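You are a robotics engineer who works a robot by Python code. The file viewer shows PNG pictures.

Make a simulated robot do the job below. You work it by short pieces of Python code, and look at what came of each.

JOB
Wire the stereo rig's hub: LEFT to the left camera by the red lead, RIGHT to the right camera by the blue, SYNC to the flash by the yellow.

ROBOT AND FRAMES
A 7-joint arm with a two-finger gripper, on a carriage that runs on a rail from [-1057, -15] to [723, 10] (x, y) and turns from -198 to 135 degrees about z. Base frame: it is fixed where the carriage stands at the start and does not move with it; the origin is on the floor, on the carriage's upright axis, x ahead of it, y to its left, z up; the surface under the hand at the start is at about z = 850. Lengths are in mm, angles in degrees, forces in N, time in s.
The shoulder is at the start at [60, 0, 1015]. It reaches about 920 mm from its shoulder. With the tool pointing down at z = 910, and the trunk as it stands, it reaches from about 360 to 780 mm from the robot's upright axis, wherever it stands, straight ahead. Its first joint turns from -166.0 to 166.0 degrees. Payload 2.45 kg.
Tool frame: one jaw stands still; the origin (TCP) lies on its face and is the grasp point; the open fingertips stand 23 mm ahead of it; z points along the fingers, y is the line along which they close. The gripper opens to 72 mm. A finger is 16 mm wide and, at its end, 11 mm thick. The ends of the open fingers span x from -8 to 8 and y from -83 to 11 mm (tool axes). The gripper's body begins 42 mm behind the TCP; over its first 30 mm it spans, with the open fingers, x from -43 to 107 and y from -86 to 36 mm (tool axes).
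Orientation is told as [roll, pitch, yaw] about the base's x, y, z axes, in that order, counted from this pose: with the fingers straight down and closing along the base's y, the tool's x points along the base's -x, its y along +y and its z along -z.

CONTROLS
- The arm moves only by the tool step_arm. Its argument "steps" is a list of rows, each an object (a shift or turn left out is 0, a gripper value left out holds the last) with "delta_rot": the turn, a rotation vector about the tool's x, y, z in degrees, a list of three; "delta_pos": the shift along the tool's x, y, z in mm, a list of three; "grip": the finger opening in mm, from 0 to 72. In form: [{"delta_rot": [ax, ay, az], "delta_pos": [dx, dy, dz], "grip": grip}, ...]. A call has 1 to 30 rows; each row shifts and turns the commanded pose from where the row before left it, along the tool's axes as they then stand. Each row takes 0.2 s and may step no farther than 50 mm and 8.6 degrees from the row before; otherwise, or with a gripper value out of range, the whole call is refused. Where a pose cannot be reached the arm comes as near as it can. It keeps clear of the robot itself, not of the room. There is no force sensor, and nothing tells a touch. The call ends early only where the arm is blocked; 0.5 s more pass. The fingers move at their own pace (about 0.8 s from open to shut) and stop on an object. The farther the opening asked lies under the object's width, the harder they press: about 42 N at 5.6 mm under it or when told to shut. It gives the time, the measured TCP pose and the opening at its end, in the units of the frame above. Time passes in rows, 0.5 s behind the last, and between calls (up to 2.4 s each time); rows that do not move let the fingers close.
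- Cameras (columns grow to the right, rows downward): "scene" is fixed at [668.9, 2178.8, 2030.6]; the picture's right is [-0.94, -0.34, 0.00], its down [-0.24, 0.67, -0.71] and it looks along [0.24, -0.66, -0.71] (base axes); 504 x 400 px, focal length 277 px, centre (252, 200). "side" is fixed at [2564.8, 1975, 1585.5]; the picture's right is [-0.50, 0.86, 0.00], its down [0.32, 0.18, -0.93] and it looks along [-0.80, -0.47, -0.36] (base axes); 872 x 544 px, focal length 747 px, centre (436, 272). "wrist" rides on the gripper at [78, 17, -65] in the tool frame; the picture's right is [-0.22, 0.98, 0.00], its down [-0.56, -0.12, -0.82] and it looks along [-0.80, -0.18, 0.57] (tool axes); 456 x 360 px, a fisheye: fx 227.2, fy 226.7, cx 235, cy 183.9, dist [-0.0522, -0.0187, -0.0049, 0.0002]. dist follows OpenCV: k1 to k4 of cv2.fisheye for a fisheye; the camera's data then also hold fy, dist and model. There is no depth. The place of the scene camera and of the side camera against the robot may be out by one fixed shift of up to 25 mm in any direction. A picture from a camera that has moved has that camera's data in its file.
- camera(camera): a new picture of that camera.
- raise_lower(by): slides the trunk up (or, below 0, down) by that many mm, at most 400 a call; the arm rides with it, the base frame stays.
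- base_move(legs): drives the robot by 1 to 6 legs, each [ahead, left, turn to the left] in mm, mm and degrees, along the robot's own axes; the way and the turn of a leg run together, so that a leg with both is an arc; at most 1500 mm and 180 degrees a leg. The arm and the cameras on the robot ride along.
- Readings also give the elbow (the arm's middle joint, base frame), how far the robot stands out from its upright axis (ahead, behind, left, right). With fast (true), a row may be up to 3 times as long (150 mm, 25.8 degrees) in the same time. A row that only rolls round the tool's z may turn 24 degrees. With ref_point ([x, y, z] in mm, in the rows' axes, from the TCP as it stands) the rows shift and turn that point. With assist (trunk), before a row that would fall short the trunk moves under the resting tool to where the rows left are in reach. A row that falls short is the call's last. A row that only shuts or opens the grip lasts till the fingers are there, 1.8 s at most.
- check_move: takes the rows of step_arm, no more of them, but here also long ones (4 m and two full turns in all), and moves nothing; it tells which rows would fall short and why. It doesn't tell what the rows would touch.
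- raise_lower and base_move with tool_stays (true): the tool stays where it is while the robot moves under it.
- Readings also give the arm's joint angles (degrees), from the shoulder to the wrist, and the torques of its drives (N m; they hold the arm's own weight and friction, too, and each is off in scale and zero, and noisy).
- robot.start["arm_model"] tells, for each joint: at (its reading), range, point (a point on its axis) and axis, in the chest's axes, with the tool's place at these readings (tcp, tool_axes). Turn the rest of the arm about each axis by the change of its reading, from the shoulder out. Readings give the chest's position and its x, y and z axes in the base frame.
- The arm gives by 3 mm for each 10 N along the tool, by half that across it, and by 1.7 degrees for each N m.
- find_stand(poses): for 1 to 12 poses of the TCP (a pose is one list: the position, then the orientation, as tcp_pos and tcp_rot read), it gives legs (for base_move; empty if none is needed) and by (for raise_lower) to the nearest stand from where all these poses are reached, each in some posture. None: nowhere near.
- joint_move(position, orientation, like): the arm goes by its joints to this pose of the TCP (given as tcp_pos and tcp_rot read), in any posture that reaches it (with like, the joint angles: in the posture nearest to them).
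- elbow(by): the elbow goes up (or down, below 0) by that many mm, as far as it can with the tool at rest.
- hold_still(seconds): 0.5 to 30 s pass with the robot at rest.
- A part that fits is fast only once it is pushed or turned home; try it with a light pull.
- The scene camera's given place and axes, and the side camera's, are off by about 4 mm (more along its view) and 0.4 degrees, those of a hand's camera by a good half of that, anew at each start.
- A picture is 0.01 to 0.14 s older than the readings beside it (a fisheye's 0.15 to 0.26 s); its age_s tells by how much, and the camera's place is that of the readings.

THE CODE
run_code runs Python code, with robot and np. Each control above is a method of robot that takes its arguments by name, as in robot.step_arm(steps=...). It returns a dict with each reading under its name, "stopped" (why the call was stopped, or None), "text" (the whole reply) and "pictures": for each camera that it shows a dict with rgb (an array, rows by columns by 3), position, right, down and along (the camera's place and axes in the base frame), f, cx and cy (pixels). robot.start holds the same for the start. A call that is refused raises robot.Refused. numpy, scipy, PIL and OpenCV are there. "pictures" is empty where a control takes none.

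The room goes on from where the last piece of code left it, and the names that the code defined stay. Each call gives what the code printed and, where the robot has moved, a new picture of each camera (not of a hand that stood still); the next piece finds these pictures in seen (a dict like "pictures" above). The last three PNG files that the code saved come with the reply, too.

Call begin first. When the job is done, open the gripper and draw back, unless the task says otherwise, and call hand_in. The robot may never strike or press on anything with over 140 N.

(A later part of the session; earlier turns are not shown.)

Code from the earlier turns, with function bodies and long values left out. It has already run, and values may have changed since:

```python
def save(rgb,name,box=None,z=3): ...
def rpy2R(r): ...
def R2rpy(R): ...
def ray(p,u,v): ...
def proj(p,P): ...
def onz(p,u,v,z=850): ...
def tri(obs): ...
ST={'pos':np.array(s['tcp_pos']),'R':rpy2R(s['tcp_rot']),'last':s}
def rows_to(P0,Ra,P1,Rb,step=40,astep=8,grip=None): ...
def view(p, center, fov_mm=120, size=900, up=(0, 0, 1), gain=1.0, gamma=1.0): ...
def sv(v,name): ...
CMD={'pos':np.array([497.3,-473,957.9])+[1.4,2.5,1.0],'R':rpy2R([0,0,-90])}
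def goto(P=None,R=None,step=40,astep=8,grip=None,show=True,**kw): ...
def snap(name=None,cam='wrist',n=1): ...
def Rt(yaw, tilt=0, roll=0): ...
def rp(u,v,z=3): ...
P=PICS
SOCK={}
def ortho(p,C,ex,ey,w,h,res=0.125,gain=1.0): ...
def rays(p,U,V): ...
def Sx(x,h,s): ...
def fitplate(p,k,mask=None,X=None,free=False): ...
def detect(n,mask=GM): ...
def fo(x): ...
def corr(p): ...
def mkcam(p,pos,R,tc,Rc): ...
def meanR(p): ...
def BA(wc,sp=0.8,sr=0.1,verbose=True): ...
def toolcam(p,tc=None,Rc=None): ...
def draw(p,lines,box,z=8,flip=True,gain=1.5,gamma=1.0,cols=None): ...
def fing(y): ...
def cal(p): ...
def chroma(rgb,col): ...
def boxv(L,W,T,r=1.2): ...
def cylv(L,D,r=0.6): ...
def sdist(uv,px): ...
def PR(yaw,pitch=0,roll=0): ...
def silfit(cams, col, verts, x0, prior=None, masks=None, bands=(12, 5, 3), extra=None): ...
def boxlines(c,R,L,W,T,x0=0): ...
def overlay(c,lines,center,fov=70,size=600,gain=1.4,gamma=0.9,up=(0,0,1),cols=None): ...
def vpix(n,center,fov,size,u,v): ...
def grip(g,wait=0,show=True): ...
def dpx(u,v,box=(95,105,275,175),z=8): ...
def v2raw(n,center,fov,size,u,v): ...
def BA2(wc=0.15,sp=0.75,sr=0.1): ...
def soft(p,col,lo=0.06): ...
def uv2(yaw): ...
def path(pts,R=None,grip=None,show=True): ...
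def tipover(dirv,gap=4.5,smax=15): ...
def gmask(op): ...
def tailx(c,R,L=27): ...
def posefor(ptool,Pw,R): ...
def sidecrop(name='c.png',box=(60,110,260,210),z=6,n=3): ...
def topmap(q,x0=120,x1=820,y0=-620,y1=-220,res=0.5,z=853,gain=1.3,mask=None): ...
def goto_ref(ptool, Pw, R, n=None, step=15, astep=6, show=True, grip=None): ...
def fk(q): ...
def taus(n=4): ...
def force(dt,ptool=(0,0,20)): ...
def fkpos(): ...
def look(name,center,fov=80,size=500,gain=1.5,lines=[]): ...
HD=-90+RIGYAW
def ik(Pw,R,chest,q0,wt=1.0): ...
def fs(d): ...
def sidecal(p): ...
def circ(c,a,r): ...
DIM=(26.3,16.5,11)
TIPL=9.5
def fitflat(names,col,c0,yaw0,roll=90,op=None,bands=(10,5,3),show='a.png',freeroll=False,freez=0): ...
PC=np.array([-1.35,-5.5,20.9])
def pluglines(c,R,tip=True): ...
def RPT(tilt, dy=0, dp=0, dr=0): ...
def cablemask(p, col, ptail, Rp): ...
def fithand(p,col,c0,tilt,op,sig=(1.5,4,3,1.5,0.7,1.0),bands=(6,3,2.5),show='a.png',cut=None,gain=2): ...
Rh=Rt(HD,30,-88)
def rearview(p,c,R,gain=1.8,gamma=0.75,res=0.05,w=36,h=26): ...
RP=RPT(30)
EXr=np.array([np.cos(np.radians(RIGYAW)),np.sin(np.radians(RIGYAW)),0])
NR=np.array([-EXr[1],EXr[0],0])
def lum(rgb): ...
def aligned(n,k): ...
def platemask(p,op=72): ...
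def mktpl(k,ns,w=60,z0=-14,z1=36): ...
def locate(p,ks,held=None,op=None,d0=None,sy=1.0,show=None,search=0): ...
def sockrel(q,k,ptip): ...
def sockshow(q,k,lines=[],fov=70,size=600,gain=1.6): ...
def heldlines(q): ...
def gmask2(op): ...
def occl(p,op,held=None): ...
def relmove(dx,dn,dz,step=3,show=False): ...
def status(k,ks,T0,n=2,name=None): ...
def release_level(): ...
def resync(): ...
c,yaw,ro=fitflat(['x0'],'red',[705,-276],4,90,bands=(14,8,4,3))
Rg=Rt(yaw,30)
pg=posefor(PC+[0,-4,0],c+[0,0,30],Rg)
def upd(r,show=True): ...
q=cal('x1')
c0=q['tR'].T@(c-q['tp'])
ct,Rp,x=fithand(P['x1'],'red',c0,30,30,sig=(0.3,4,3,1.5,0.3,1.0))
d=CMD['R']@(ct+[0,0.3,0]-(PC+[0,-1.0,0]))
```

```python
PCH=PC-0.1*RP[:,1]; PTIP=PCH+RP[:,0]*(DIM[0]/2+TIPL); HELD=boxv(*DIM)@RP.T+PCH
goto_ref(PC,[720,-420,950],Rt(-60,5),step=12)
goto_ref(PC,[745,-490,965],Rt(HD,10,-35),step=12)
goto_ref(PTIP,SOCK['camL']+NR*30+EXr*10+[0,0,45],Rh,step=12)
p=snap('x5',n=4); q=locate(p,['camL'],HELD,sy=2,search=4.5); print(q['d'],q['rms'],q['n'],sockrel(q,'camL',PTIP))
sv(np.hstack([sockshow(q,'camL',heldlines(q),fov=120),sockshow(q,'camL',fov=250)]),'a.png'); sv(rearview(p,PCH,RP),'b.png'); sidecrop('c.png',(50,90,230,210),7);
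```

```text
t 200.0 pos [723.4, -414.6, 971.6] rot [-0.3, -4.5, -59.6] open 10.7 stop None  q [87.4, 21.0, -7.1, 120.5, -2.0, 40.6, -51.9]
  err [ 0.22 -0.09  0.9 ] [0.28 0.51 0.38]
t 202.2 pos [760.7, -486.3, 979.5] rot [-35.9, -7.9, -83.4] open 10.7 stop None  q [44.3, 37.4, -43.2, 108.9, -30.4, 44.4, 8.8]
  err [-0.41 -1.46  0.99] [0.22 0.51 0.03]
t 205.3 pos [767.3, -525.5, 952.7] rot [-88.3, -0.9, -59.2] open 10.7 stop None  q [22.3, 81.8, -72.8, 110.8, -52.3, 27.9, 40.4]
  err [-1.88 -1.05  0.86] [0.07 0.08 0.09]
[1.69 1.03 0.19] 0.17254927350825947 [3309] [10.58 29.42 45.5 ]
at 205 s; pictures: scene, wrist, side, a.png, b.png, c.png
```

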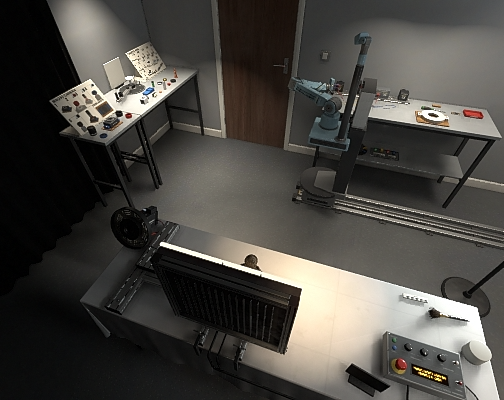

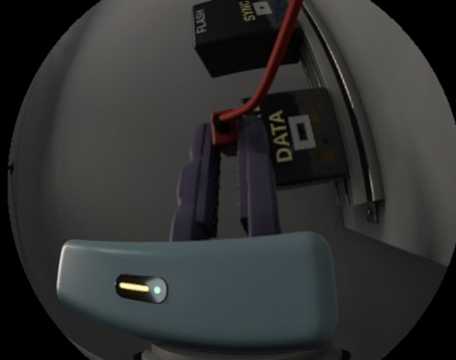

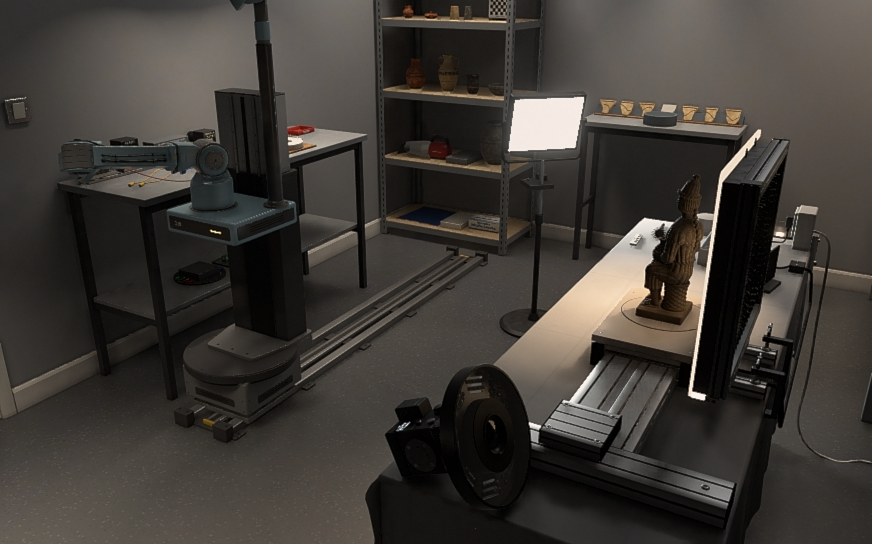

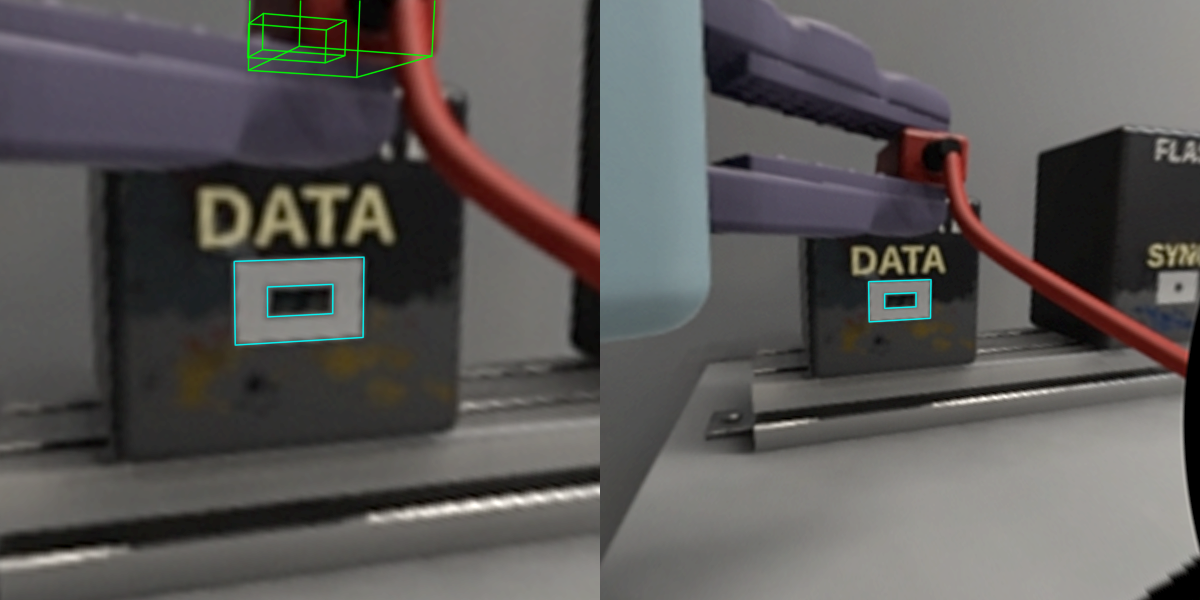

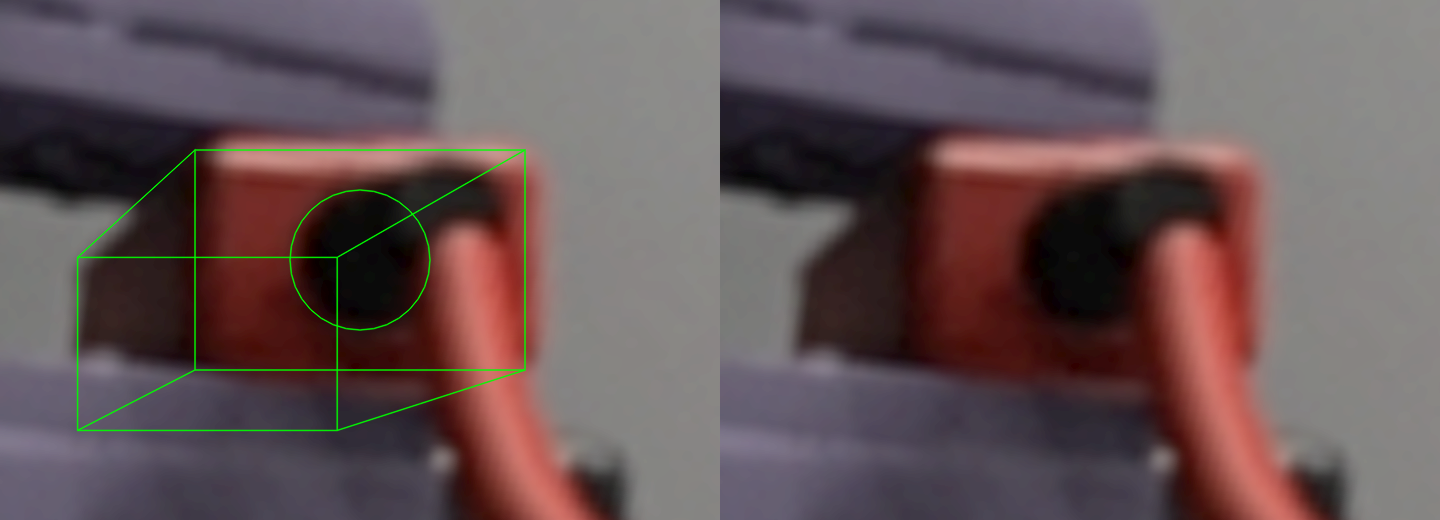

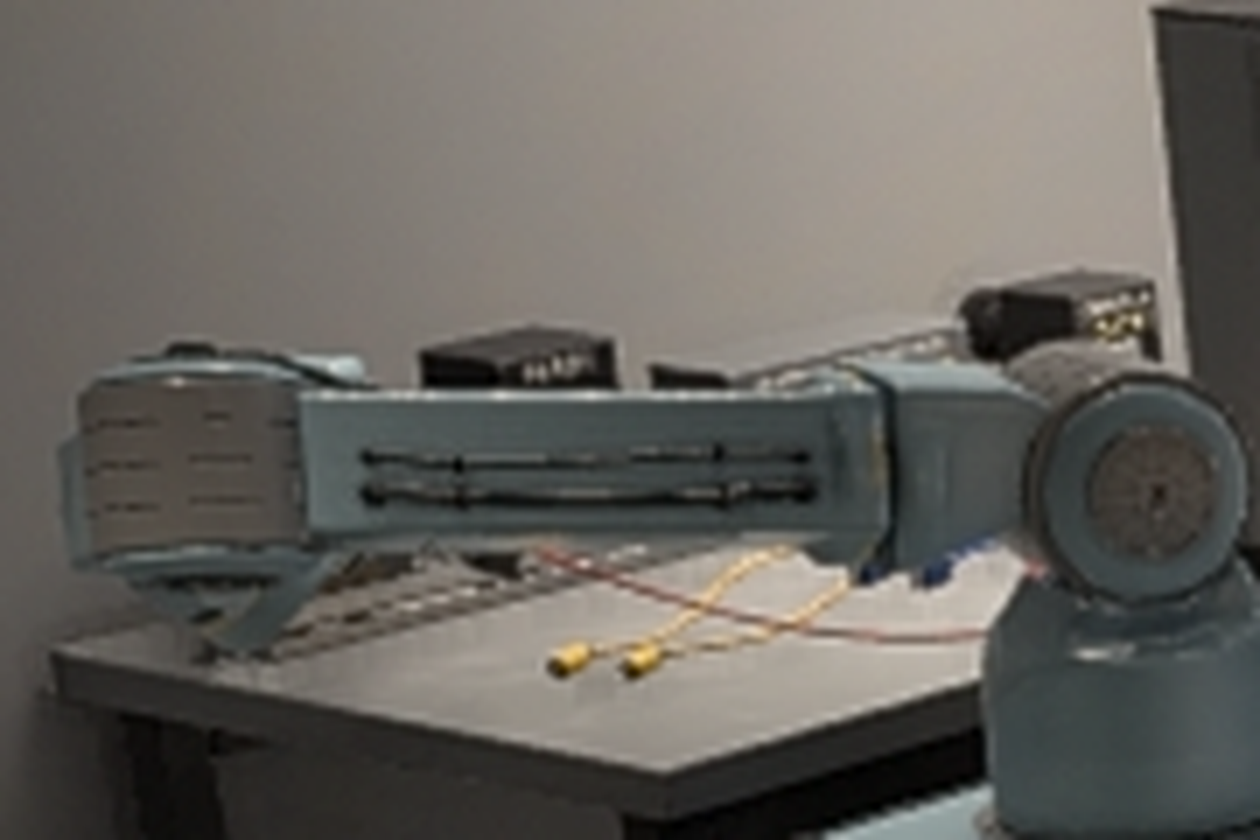

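```python
PCH=PC-0.2*RP[:,1]-1.0*RP[:,0]; PTIP=PCH+RP[:,0]*(DIM[0]/2+TIPL); HELD=boxv(*DIM)@RP.T+PCH
def cmdrel(k):
    X=CMD['pos']+CMD['R']@PTIP-SOCK[k]; return np.array([X@EXr,X@NR,X[2]])
def aim(k,ks,name=None,n=3,sy=1.5,search=0,d0=None):
    p=snap(name,n=n); q=locate(p,ks,HELD,sy=sy,search=search,d0=d0); e=sockrel(q,k,PTIP)
    print('vis',e,'vis-cmd',e-cmdrel(k),'d',q['d'],'rms %.2f'%q['rms'],q['n']); return e,q
e,q=aim('camL',['camL','flash'])
relmove(25-e[0],12-e[1],20-e[2],step=8); T0=taus(3); e,q=aim('camL',['camL','flash'])
relmove(0,0,-10,step=4); print(force(taus(2)-T0,(0,0,-180)))
relmove(0,0,-10,step=4); print(force(taus(2)-T0,(0,0,-180)),ST['last']['elbow']); e,q=aim('camL',['camL','flash'],d0=q['d'])
a=sockshow(q,'camL',heldlines(q),fov=100)
relmove(-e[0],6-e[1],-e[2],step=5); e,q=aim('camL',['camL','flash'],'x6',d0=q['d'])
sv(np.hstack([a,sockshow(q,'camL',heldlines(q),fov=100)]),'a.png')
```

```text
vis [10.73 31.32 45.61] vis-cmd [0.83 0.32 0.61] d [1.92 1.94 0.3 ] rms 0.24 [3337, 3911]
vis [25.46 12.63 20.13] vis-cmd [1.29 0.96 0.74] d [1.56 2.88 1.01] rms 0.23 [1641, 1300]
[ 1.03 -2.03 -1.54]
[ 0.84 -1.93 -0.8 ] [1095.0, -191.8, 1037.7]
vis [24.92 12.89  0.27] vis-cmd [0.75 1.21 0.88] d [1.49 2.49 0.02] rms 0.28 [1579, 2309]
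vis [-1.6   5.99 -1.38] vis-cmd [-0.85  1.2  -0.5 ] d [0.5  1.07 0.64] rms 0.24 [391, 3763]
at 213 s; pictures: scene, wrist, side, a.png
```

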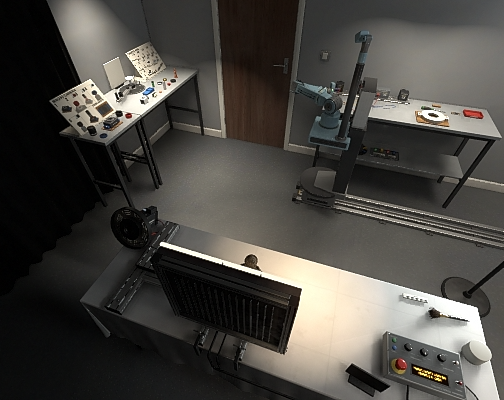

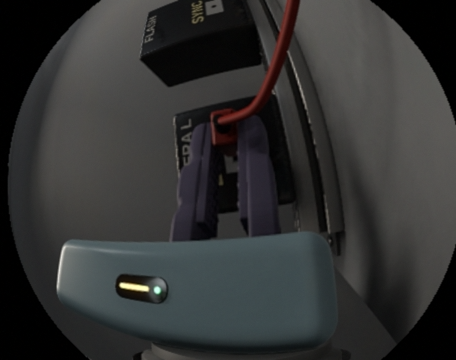

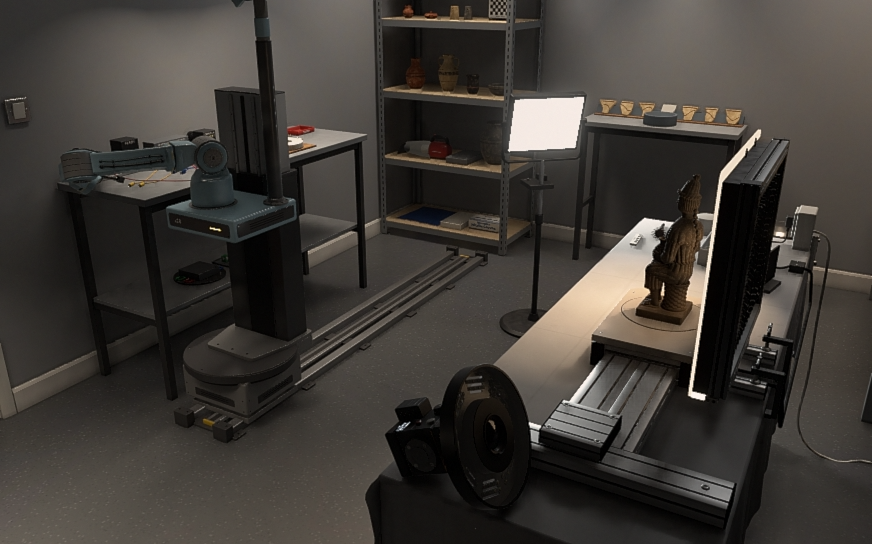

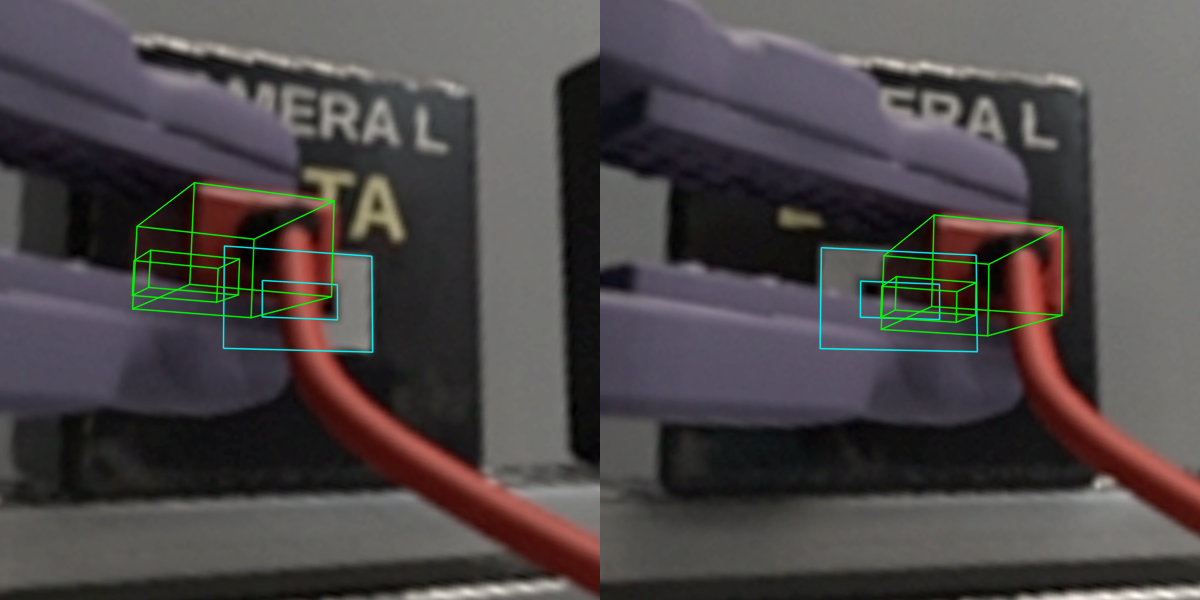

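```python
def align(k,ks,stand=3.0,tol=0.35,q=None,ofs=(0,0)):
    for i in range(5):
        e,q=aim(k,ks,d0=None if q is None else q['d'],sy=2)
        if abs(e[0]-ofs[0])<tol and abs(e[2]-ofs[1])<tol and abs(e[1]-stand)<1.5: break
        relmove(-(e[0]-ofs[0])*0.9,stand-e[1],-(e[2]-ofs[1])*0.9)
    return e,q
def status(k,ks,T0,n=2,name=None,d0=None):
    F=force(taus(n)-T0,PTIP); p=snap(name,n=2); q=locate(p,ks,HELD,sy=3,d0=d0); e=sockrel(q,k,PTIP)
    Fr=np.array([F@EXr,F@NR,F[2]]); print('cmd',cmdrel(k),'vis',e,'F',Fr,'rms %.2f'%q['rms'])
    return e,Fr,q
def push(k,ks,T0,q,nmax=16,fmax=20,step=1.5,blocked=(-1.0,8)):
    for i in range(nmax):
        r=relmove(0,-step,0)
        if r['stopped']: break
        e,F,q=status(k,ks,T0,d0=q['d'])
        if F[1]>fmax or (e[1]>blocked[0] and F[1]>blocked[1]) or np.hypot(F[0],F[2])>12: break
    return e,F,q
KS=['camL','flash']
e,q=align('camL',KS,q=q); T0=taus(5)
e,F,q=push('camL',KS,T0,q)
p=snap('x7',n=3)
sv(np.hstack([sockshow(q,'camL',heldlines(q)),sockshow(q,'camL',fov=120)]),'a.png'); sv(rearview(p,PCH,RP),'b.png')
```

```text
vis [-1.6   5.99 -1.38] vis-cmd [-0.85  1.2  -0.5 ] d [0.5  1.07 0.64] rms 0.24 [388, 3763]
vis [-0.46  3.73  0.12] vis-cmd [-1.15  1.93 -0.24] d [-0.13  1.92  0.42] rms 0.25 [372, 3440]
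vis [1.17 2.82 0.5 ] vis-cmd [0.06 1.75 0.25] d [1.08 2.59 0.88] rms 0.30 [380, 3240]
vis [1.3  2.14 0.28] vis-cmd [1.25 0.89 0.48] d [ 1.06  2.04 -0.05] rms 0.26 [394, 3114]
vis [-0.2   3.02  0.3 ] vis-cmd [0.92 0.91 0.74] d [2.79 2.53 1.98] rms 0.29 [383, 3341]
cmd [-1.12  0.61 -0.45] vis [-0.95  2.06  0.04] F [-0.41  3.01  0.82] rms 0.25
cmd [-1.12 -0.89 -0.45] vis [-0.26  0.43  0.4 ] F [1.67 4.97 2.55] rms 0.26
cmd [-1.12 -2.39 -0.45] vis [ 0.35  0.33 -0.07] F [1.88 6.42 0.64] rms 0.30
cmd [-1.12 -3.89 -0.45] vis [ 0.13 -0.52  0.45] F [1.66 7.81 2.48] rms 0.27
cmd [-1.12 -5.39 -0.45] vis [ 0.6  -1.25  0.11] F [2.76 9.77 2.25] rms 0.29
cmd [-1.12 -6.89 -0.45] vis [ 0.67 -2.02  0.15] F [ 2.87 11.91  0.14] rms 0.28
cmd [-1.12 -8.39 -0.45] vis [ 0.54 -4.51  0.02] F [ 2.52 10.68 -0.1 ] rms 0.27
cmd [-1.12 -9.89 -0.45] vis [ 0.46 -6.18  0.1 ] F [ 2.66 11.22 -0.22] rms 0.26
cmd [ -1.12 -11.39  -0.45] vis [ 0.42 -6.57 -0.07] F [ 3.72 12.63 -0.01] rms 0.27
cmd [ -1.12 -12.89  -0.45] vis [ 0.63 -6.15 -0.26] F [ 2.37 17.84 -0.35] rms 0.32
cmd [ -1.12 -14.39  -0.45] vis [ 0.43 -6.66  0.09] F [ 3.2  21.38  1.97] rms 0.27
at 228 s; pictures: scene, wrist, side, a.png, b.png
```

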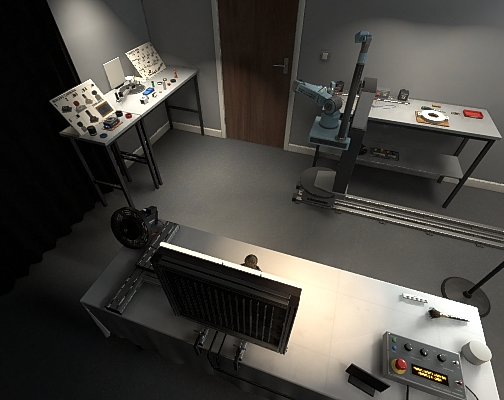

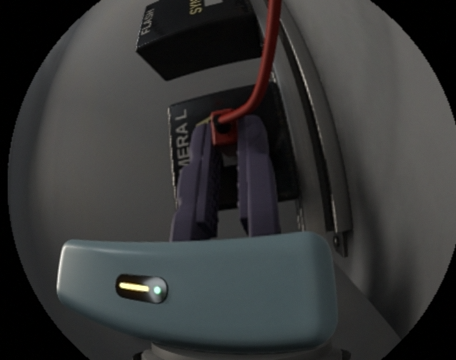

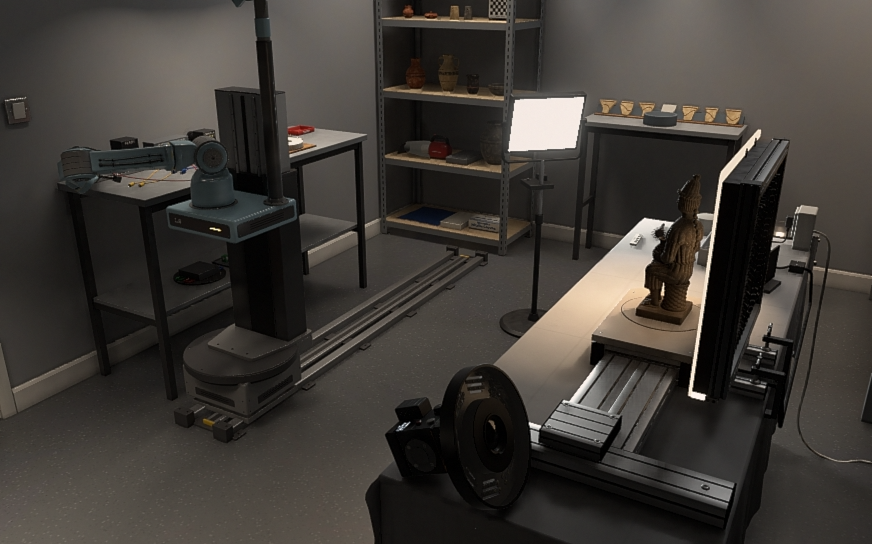

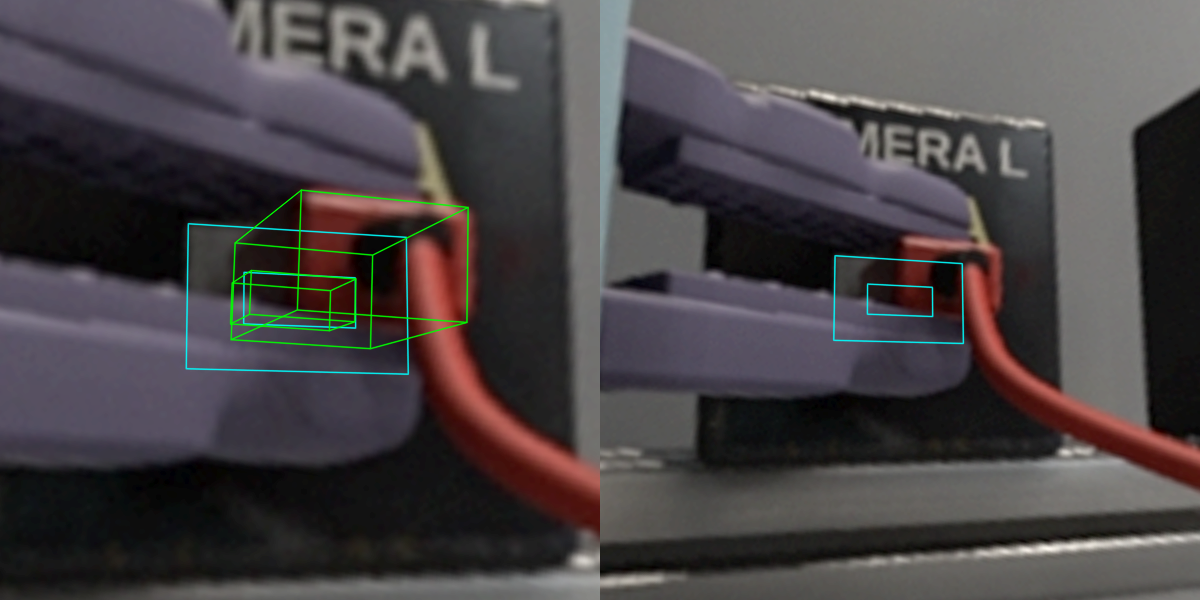

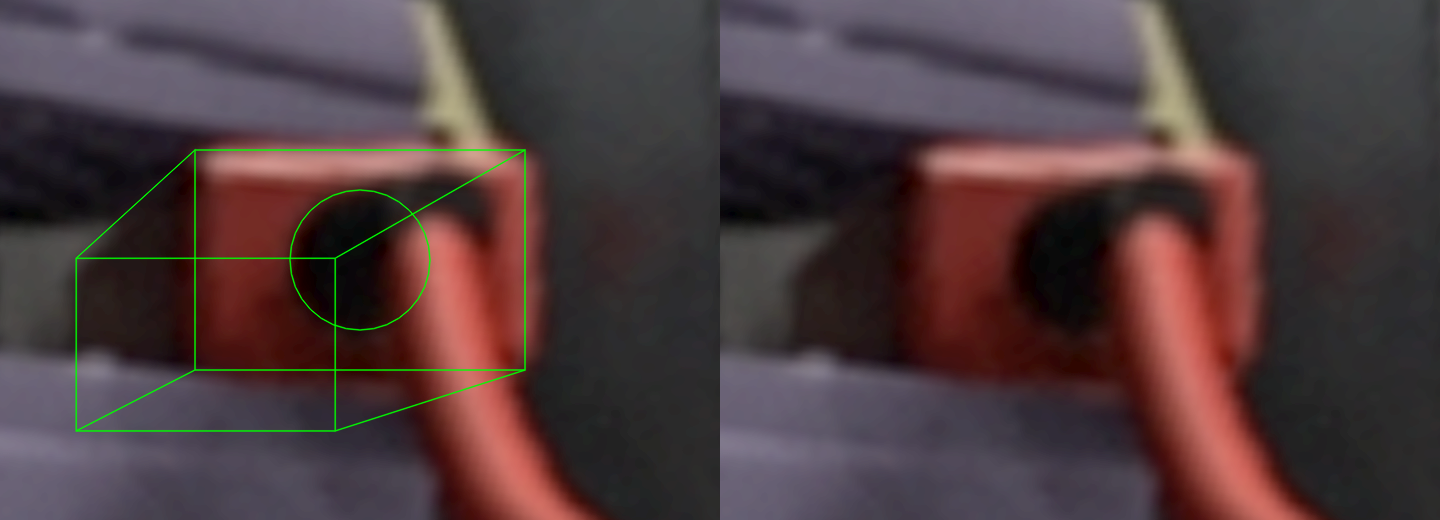

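```python
def pulltest(k,ks,T0,q,back):
    relmove(0,back,0,step=2); e,F,q=status(k,ks,T0,d0=q['d']); tot=back
    for i in range(5):
        if F[1]<-3: break
        relmove(0,1.0,0); tot+=1; e,F,q=status(k,ks,T0,d0=q['d'])
    relmove(0,-6,0,step=2); e,F,q=status(k,ks,T0,d0=q['d'])
    relmove(0,3.8,0,step=2); e,F,q=status(k,ks,T0,d0=q['d'])
    return q
q=pulltest('camL',KS,T0,q,6.5)
```

```text
cmd [-1.12 -7.89 -0.45] vis [ 0.74 -5.97 -0.37] F [2.02 5.67 0.14] rms 0.34
cmd [-1.12 -6.89 -0.45] vis [ 0.49 -6.56  0.01] F [2.25 2.84 0.51] rms 0.27
cmd [-1.12 -5.89 -0.45] vis [ 0.47 -6.51 -0.04] F [2.65 0.88 0.18] rms 0.27
cmd [-1.12 -4.89 -0.45] vis [ 0.82 -5.87 -0.25] F [ 1.91 -3.19  3.07] rms 0.34
cmd [ -1.12 -10.89  -0.45] vis [ 0.42 -6.62  0.02] F [ 1.8  11.43  1.99] rms 0.30
cmd [-1.12 -7.09 -0.45] vis [ 0.81 -5.99  0.01] F [2.55 2.96 2.61] rms 0.31
at 235 s; pictures: scene, wrist, side
```

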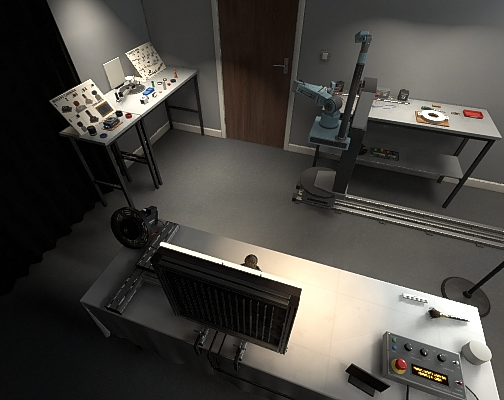

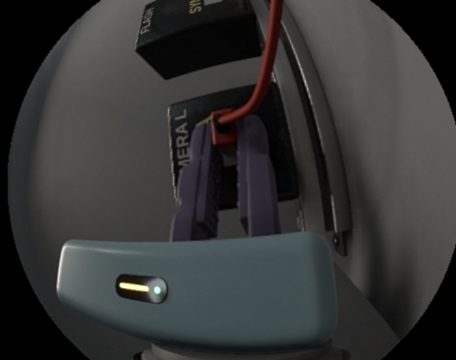

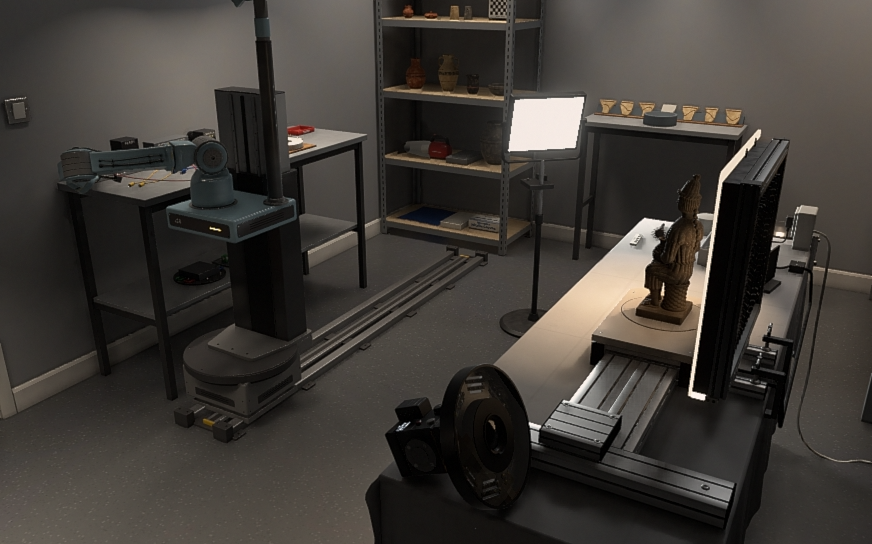

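```python
release_level(); p=snap('x8',n=3); q=locate(p,KS,None,sy=3,d0=q['d'])
seat=pluglines(SOCK['camL']+NR*DIM[0]/2,PR(HD),False)
sv(np.hstack([sockshow(q,'camL',seat,fov=80,gain=2.2),sockshow(q,'camL',fov=80,gain=2.2)]),'a.png')
relmove(10,15,70,step=12,show=True)
goto_ref([0,0,0],[760,-450,1060],Rt(-88,0),step=20,astep=6,grip=72)
r=upd(robot.base_move(legs=[[-280,-3.9,0]])); resync()
goto([500,-420,1100],Rt(-90,-20))
p=snap('m0',n=3); sv(topmap(cal(p)),'b.png'); sidecrop('c.png',(50,110,250,210),7);
```

```text
t 240.7 pos [797.6, -534.6, 974.9] rot [-88.5, -1.0, -59.0] open 21.6 stop None  q [21.4, 79.0, -71.4, 106.9, -51.8, 34.5, 34.1]
  err [-2.68 -0.44  0.5 ] [-0.12  0.2   0.29]
t 244.4 pos [759.4, -452.0, 1060.1] rot [-0.1, 0.0, -87.7] open 72.0 stop None  q [64.2, 21.8, -30.5, 103.6, -6.2, 68.5, -31.1]
  err [-0.6 -2.   0.1] [-0.   0.1  0.3]
t 246.6 pos [480.2, -458.3, 1060.4] rot [-0.2, 0.1, -87.7] open 72.0 stop None  q [64.1, 21.8, -30.5, 103.6, -6.2, 68.4, -31.0]
resync [ 479.93 -457.55 1059.99] [ -0.23   0.16 -87.7 ] [405.8, 9.0, -0.3]
t 248.9 pos [502.0, -419.3, 1098.1] rot [0.3, 20.1, -90.0] open 72.0 stop None  q [63.7, 23.4, -29.4, 95.7, -21.2, 101.5, -37.7]
  err [ 2.   0.7 -1.9] [ 0.1  -0.28 -0.1 ]
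at 249 s; pictures: scene, wrist, side, a.png, b.png, c.png
```

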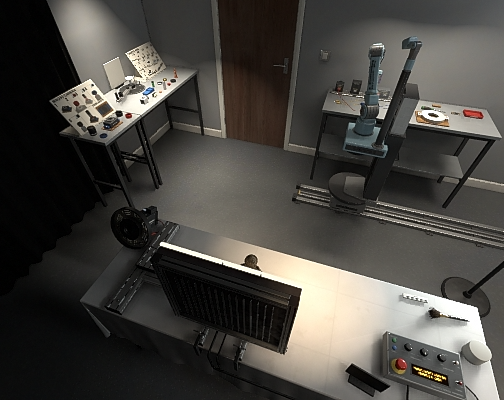

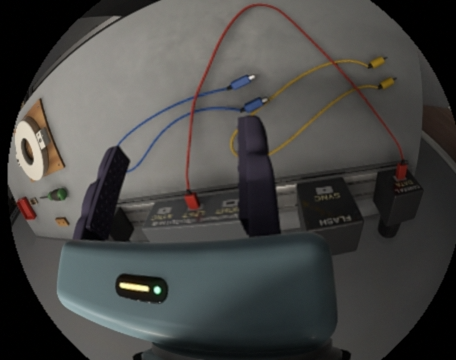

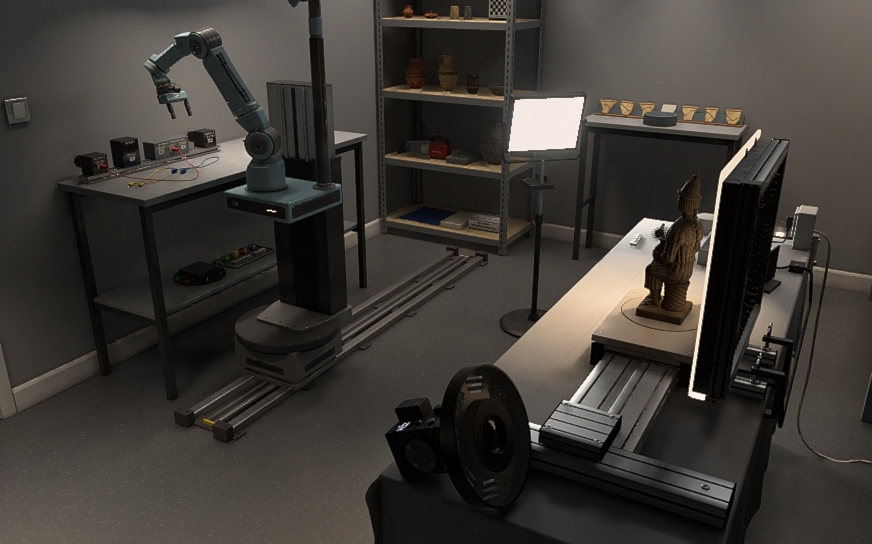

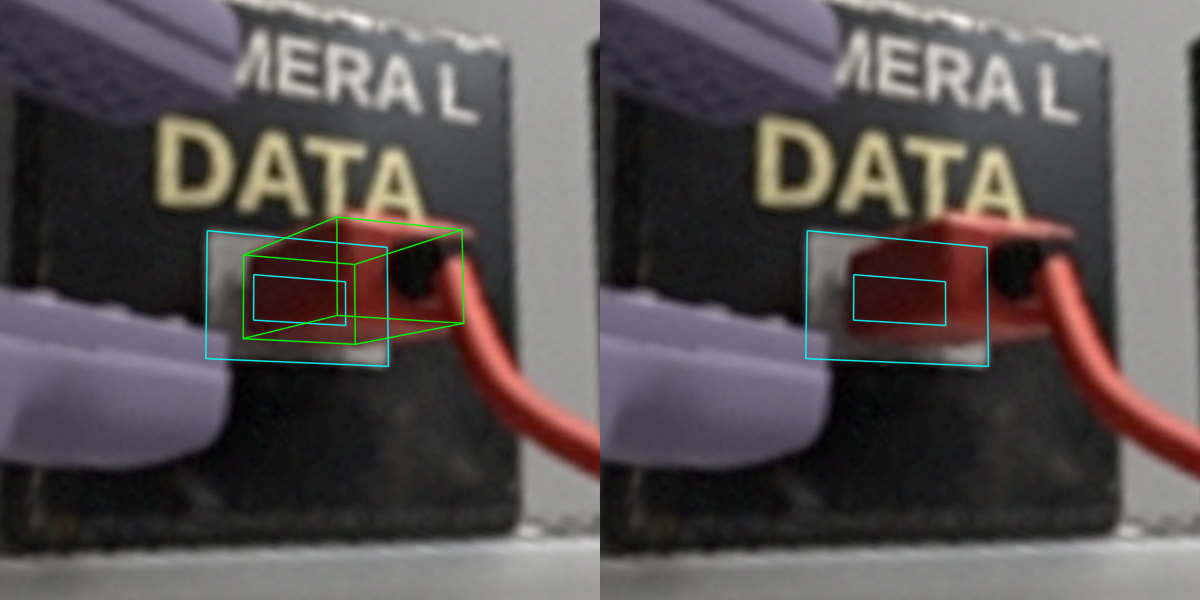

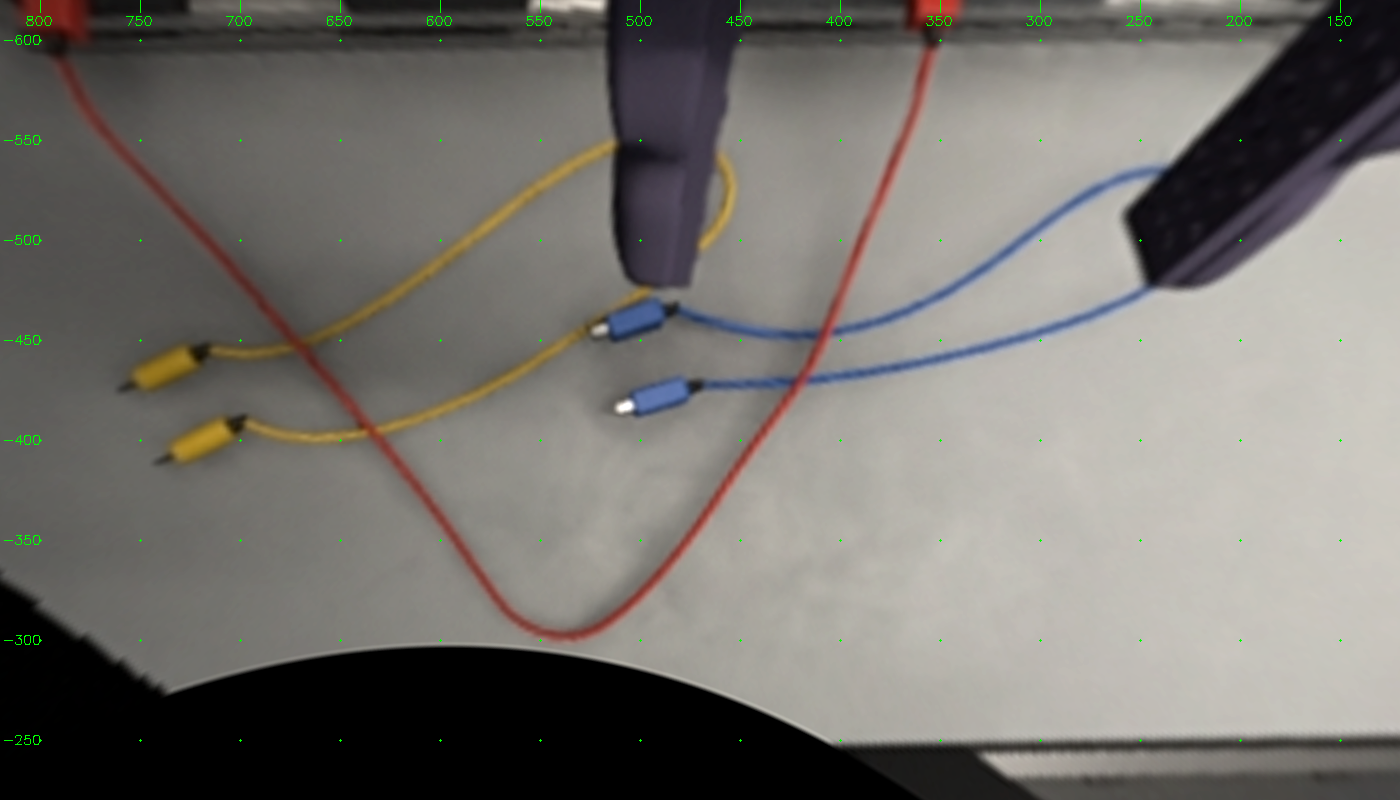

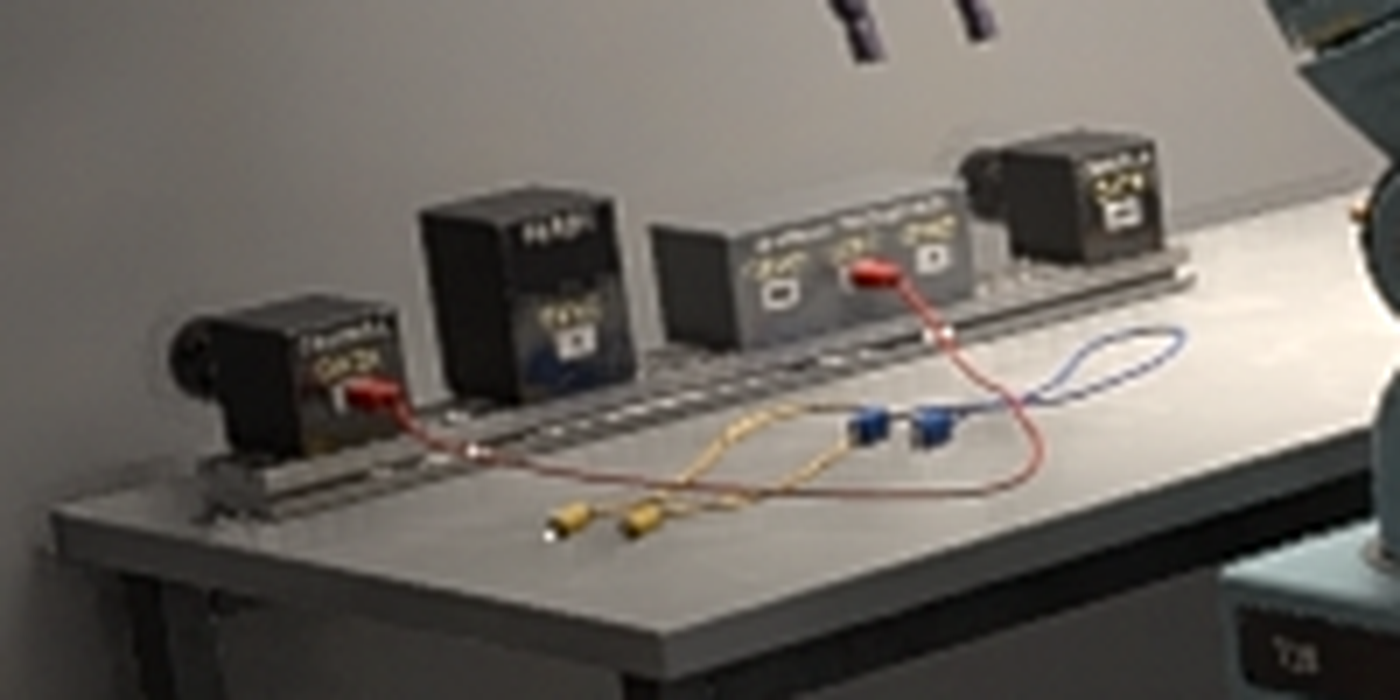

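```python
goto([505,-440,1000],Rt(-30,0),grip=50,show=False)
goto([515,-440,910],Rt(17,0))
snap('y0',n=3)
c1,yaw1,ro=fitflat(['y0'],'blue',[501,-461],17,90,bands=(12,8,4,3),show='a.png')
q=cal('y0'); sv(topmap(q,440,570,-510,-400,res=0.125,z=852.3),'b.png')
```

```text
t 252.5 pos [515.6, -440.0, 909.0] rot [0.3, 0.0, 17.0] open 49.9 stop None  q [81.5, 31.2, -1.6, 116.5, -8.2, 37.9, -111.3]
  err [ 0.6  0.  -1. ] [ 0.29  0.09 -0.  ]
fit [ 500.55 -458.01   19.21   90.      0.  ] rms 0.152 sd [ 0.14  0.07  0.47 20.    1.  ]
at 253 s; pictures: scene, wrist, side, a.png, b.png
```

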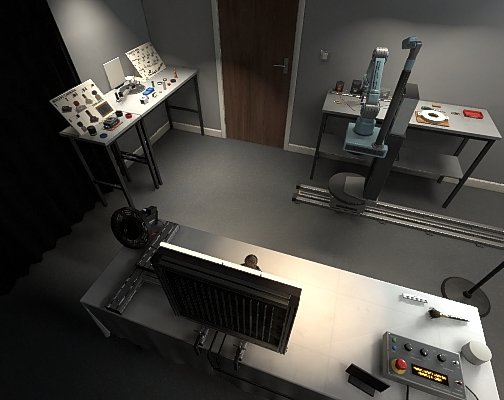

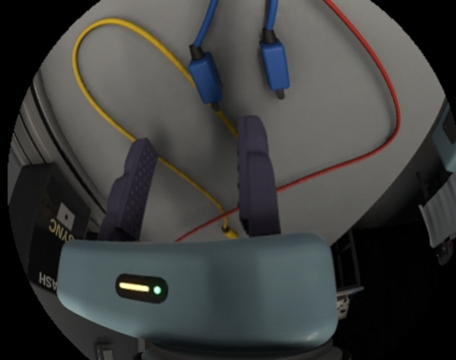

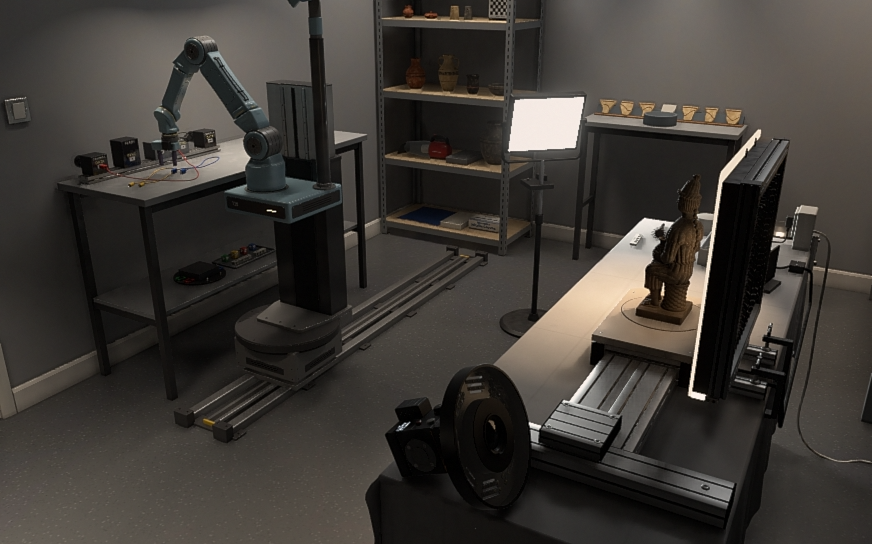

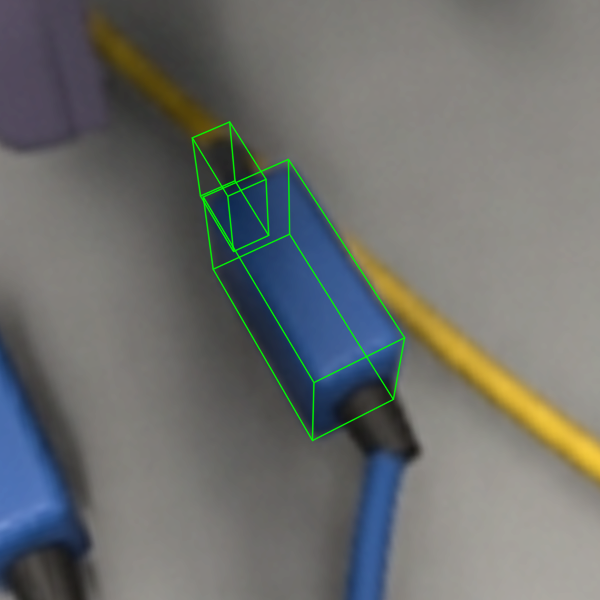

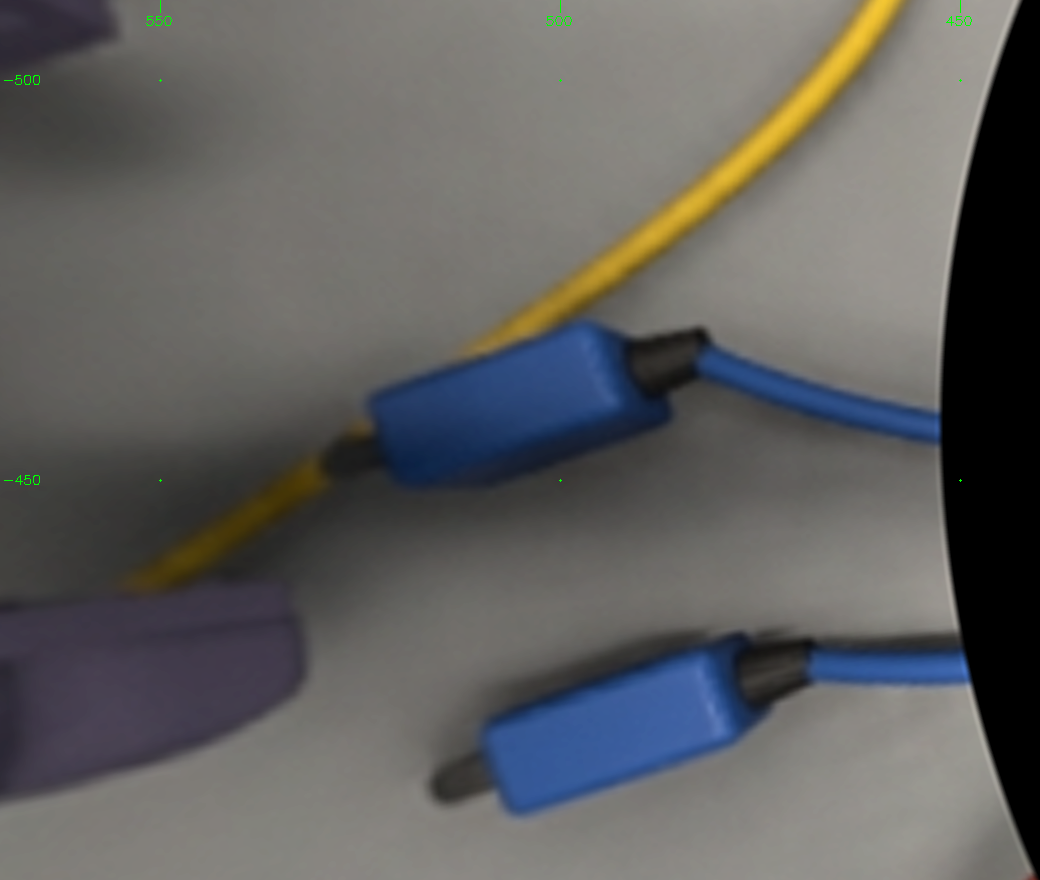

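```python
PC0=PC.copy(); PC=np.array([1.17,-5.5,23.2])
c=c1.copy(); yaw=yaw1; Rg=Rt(yaw,30)
grip(25,show=False)
goto_ref(PC+[0,-3.5,0],c+[0,0,45],Rg,step=10,astep=5)
sidecrop('c.png',(110,100,250,200),9)
goto_ref(PC+[0,-3.5,0],c+[0,0,20],Rg,step=6,show=False); T0=taus(2)
goto_ref(PC+[0,-3.5,0],c+[0,0,4],Rg,step=4); print(force(taus(2)-T0))
snap('y1',n=3); q=cal('y1'); c0=q['tR'].T@(c-q['tp']); print(c0)
ct,Rp,x=fithand(P['y1'],'blue',c0,30,25,sig=(0.3,4,3,1.5,0.3,1.0))
```

```text
t 255.3 pos [487.4, -453.3, 923.8] rot [0.1, -30.1, 19.2] open 24.9 stop None  q [110.2, 37.7, 18.6, 107.8, 5.2, 59.3, -145.0]
  err [-0.19 -0.31 -0.43] [ 0.11 -0.07  0.04]
t 258.5 pos [487.7, -451.6, 882.1] rot [0.1, -30.1, 19.1] open 24.9 stop None  q [110.0, 42.2, 18.4, 108.6, 7.0, 53.4, -145.2]
  err [ 0.11  1.39 -1.13] [ 0.11 -0.07 -0.06]
[ 0.67 -0.32 -0.41]
[ 3.72 -9.79 25.23]
hand fit d [-0.04  0.37  0.94 -1.87 -0.03  2.6 ] rms 0.215 c [ 3.28 -9.42 24.4 ]
at 259 s; pictures: scene, wrist, side, c.png, a.png
```

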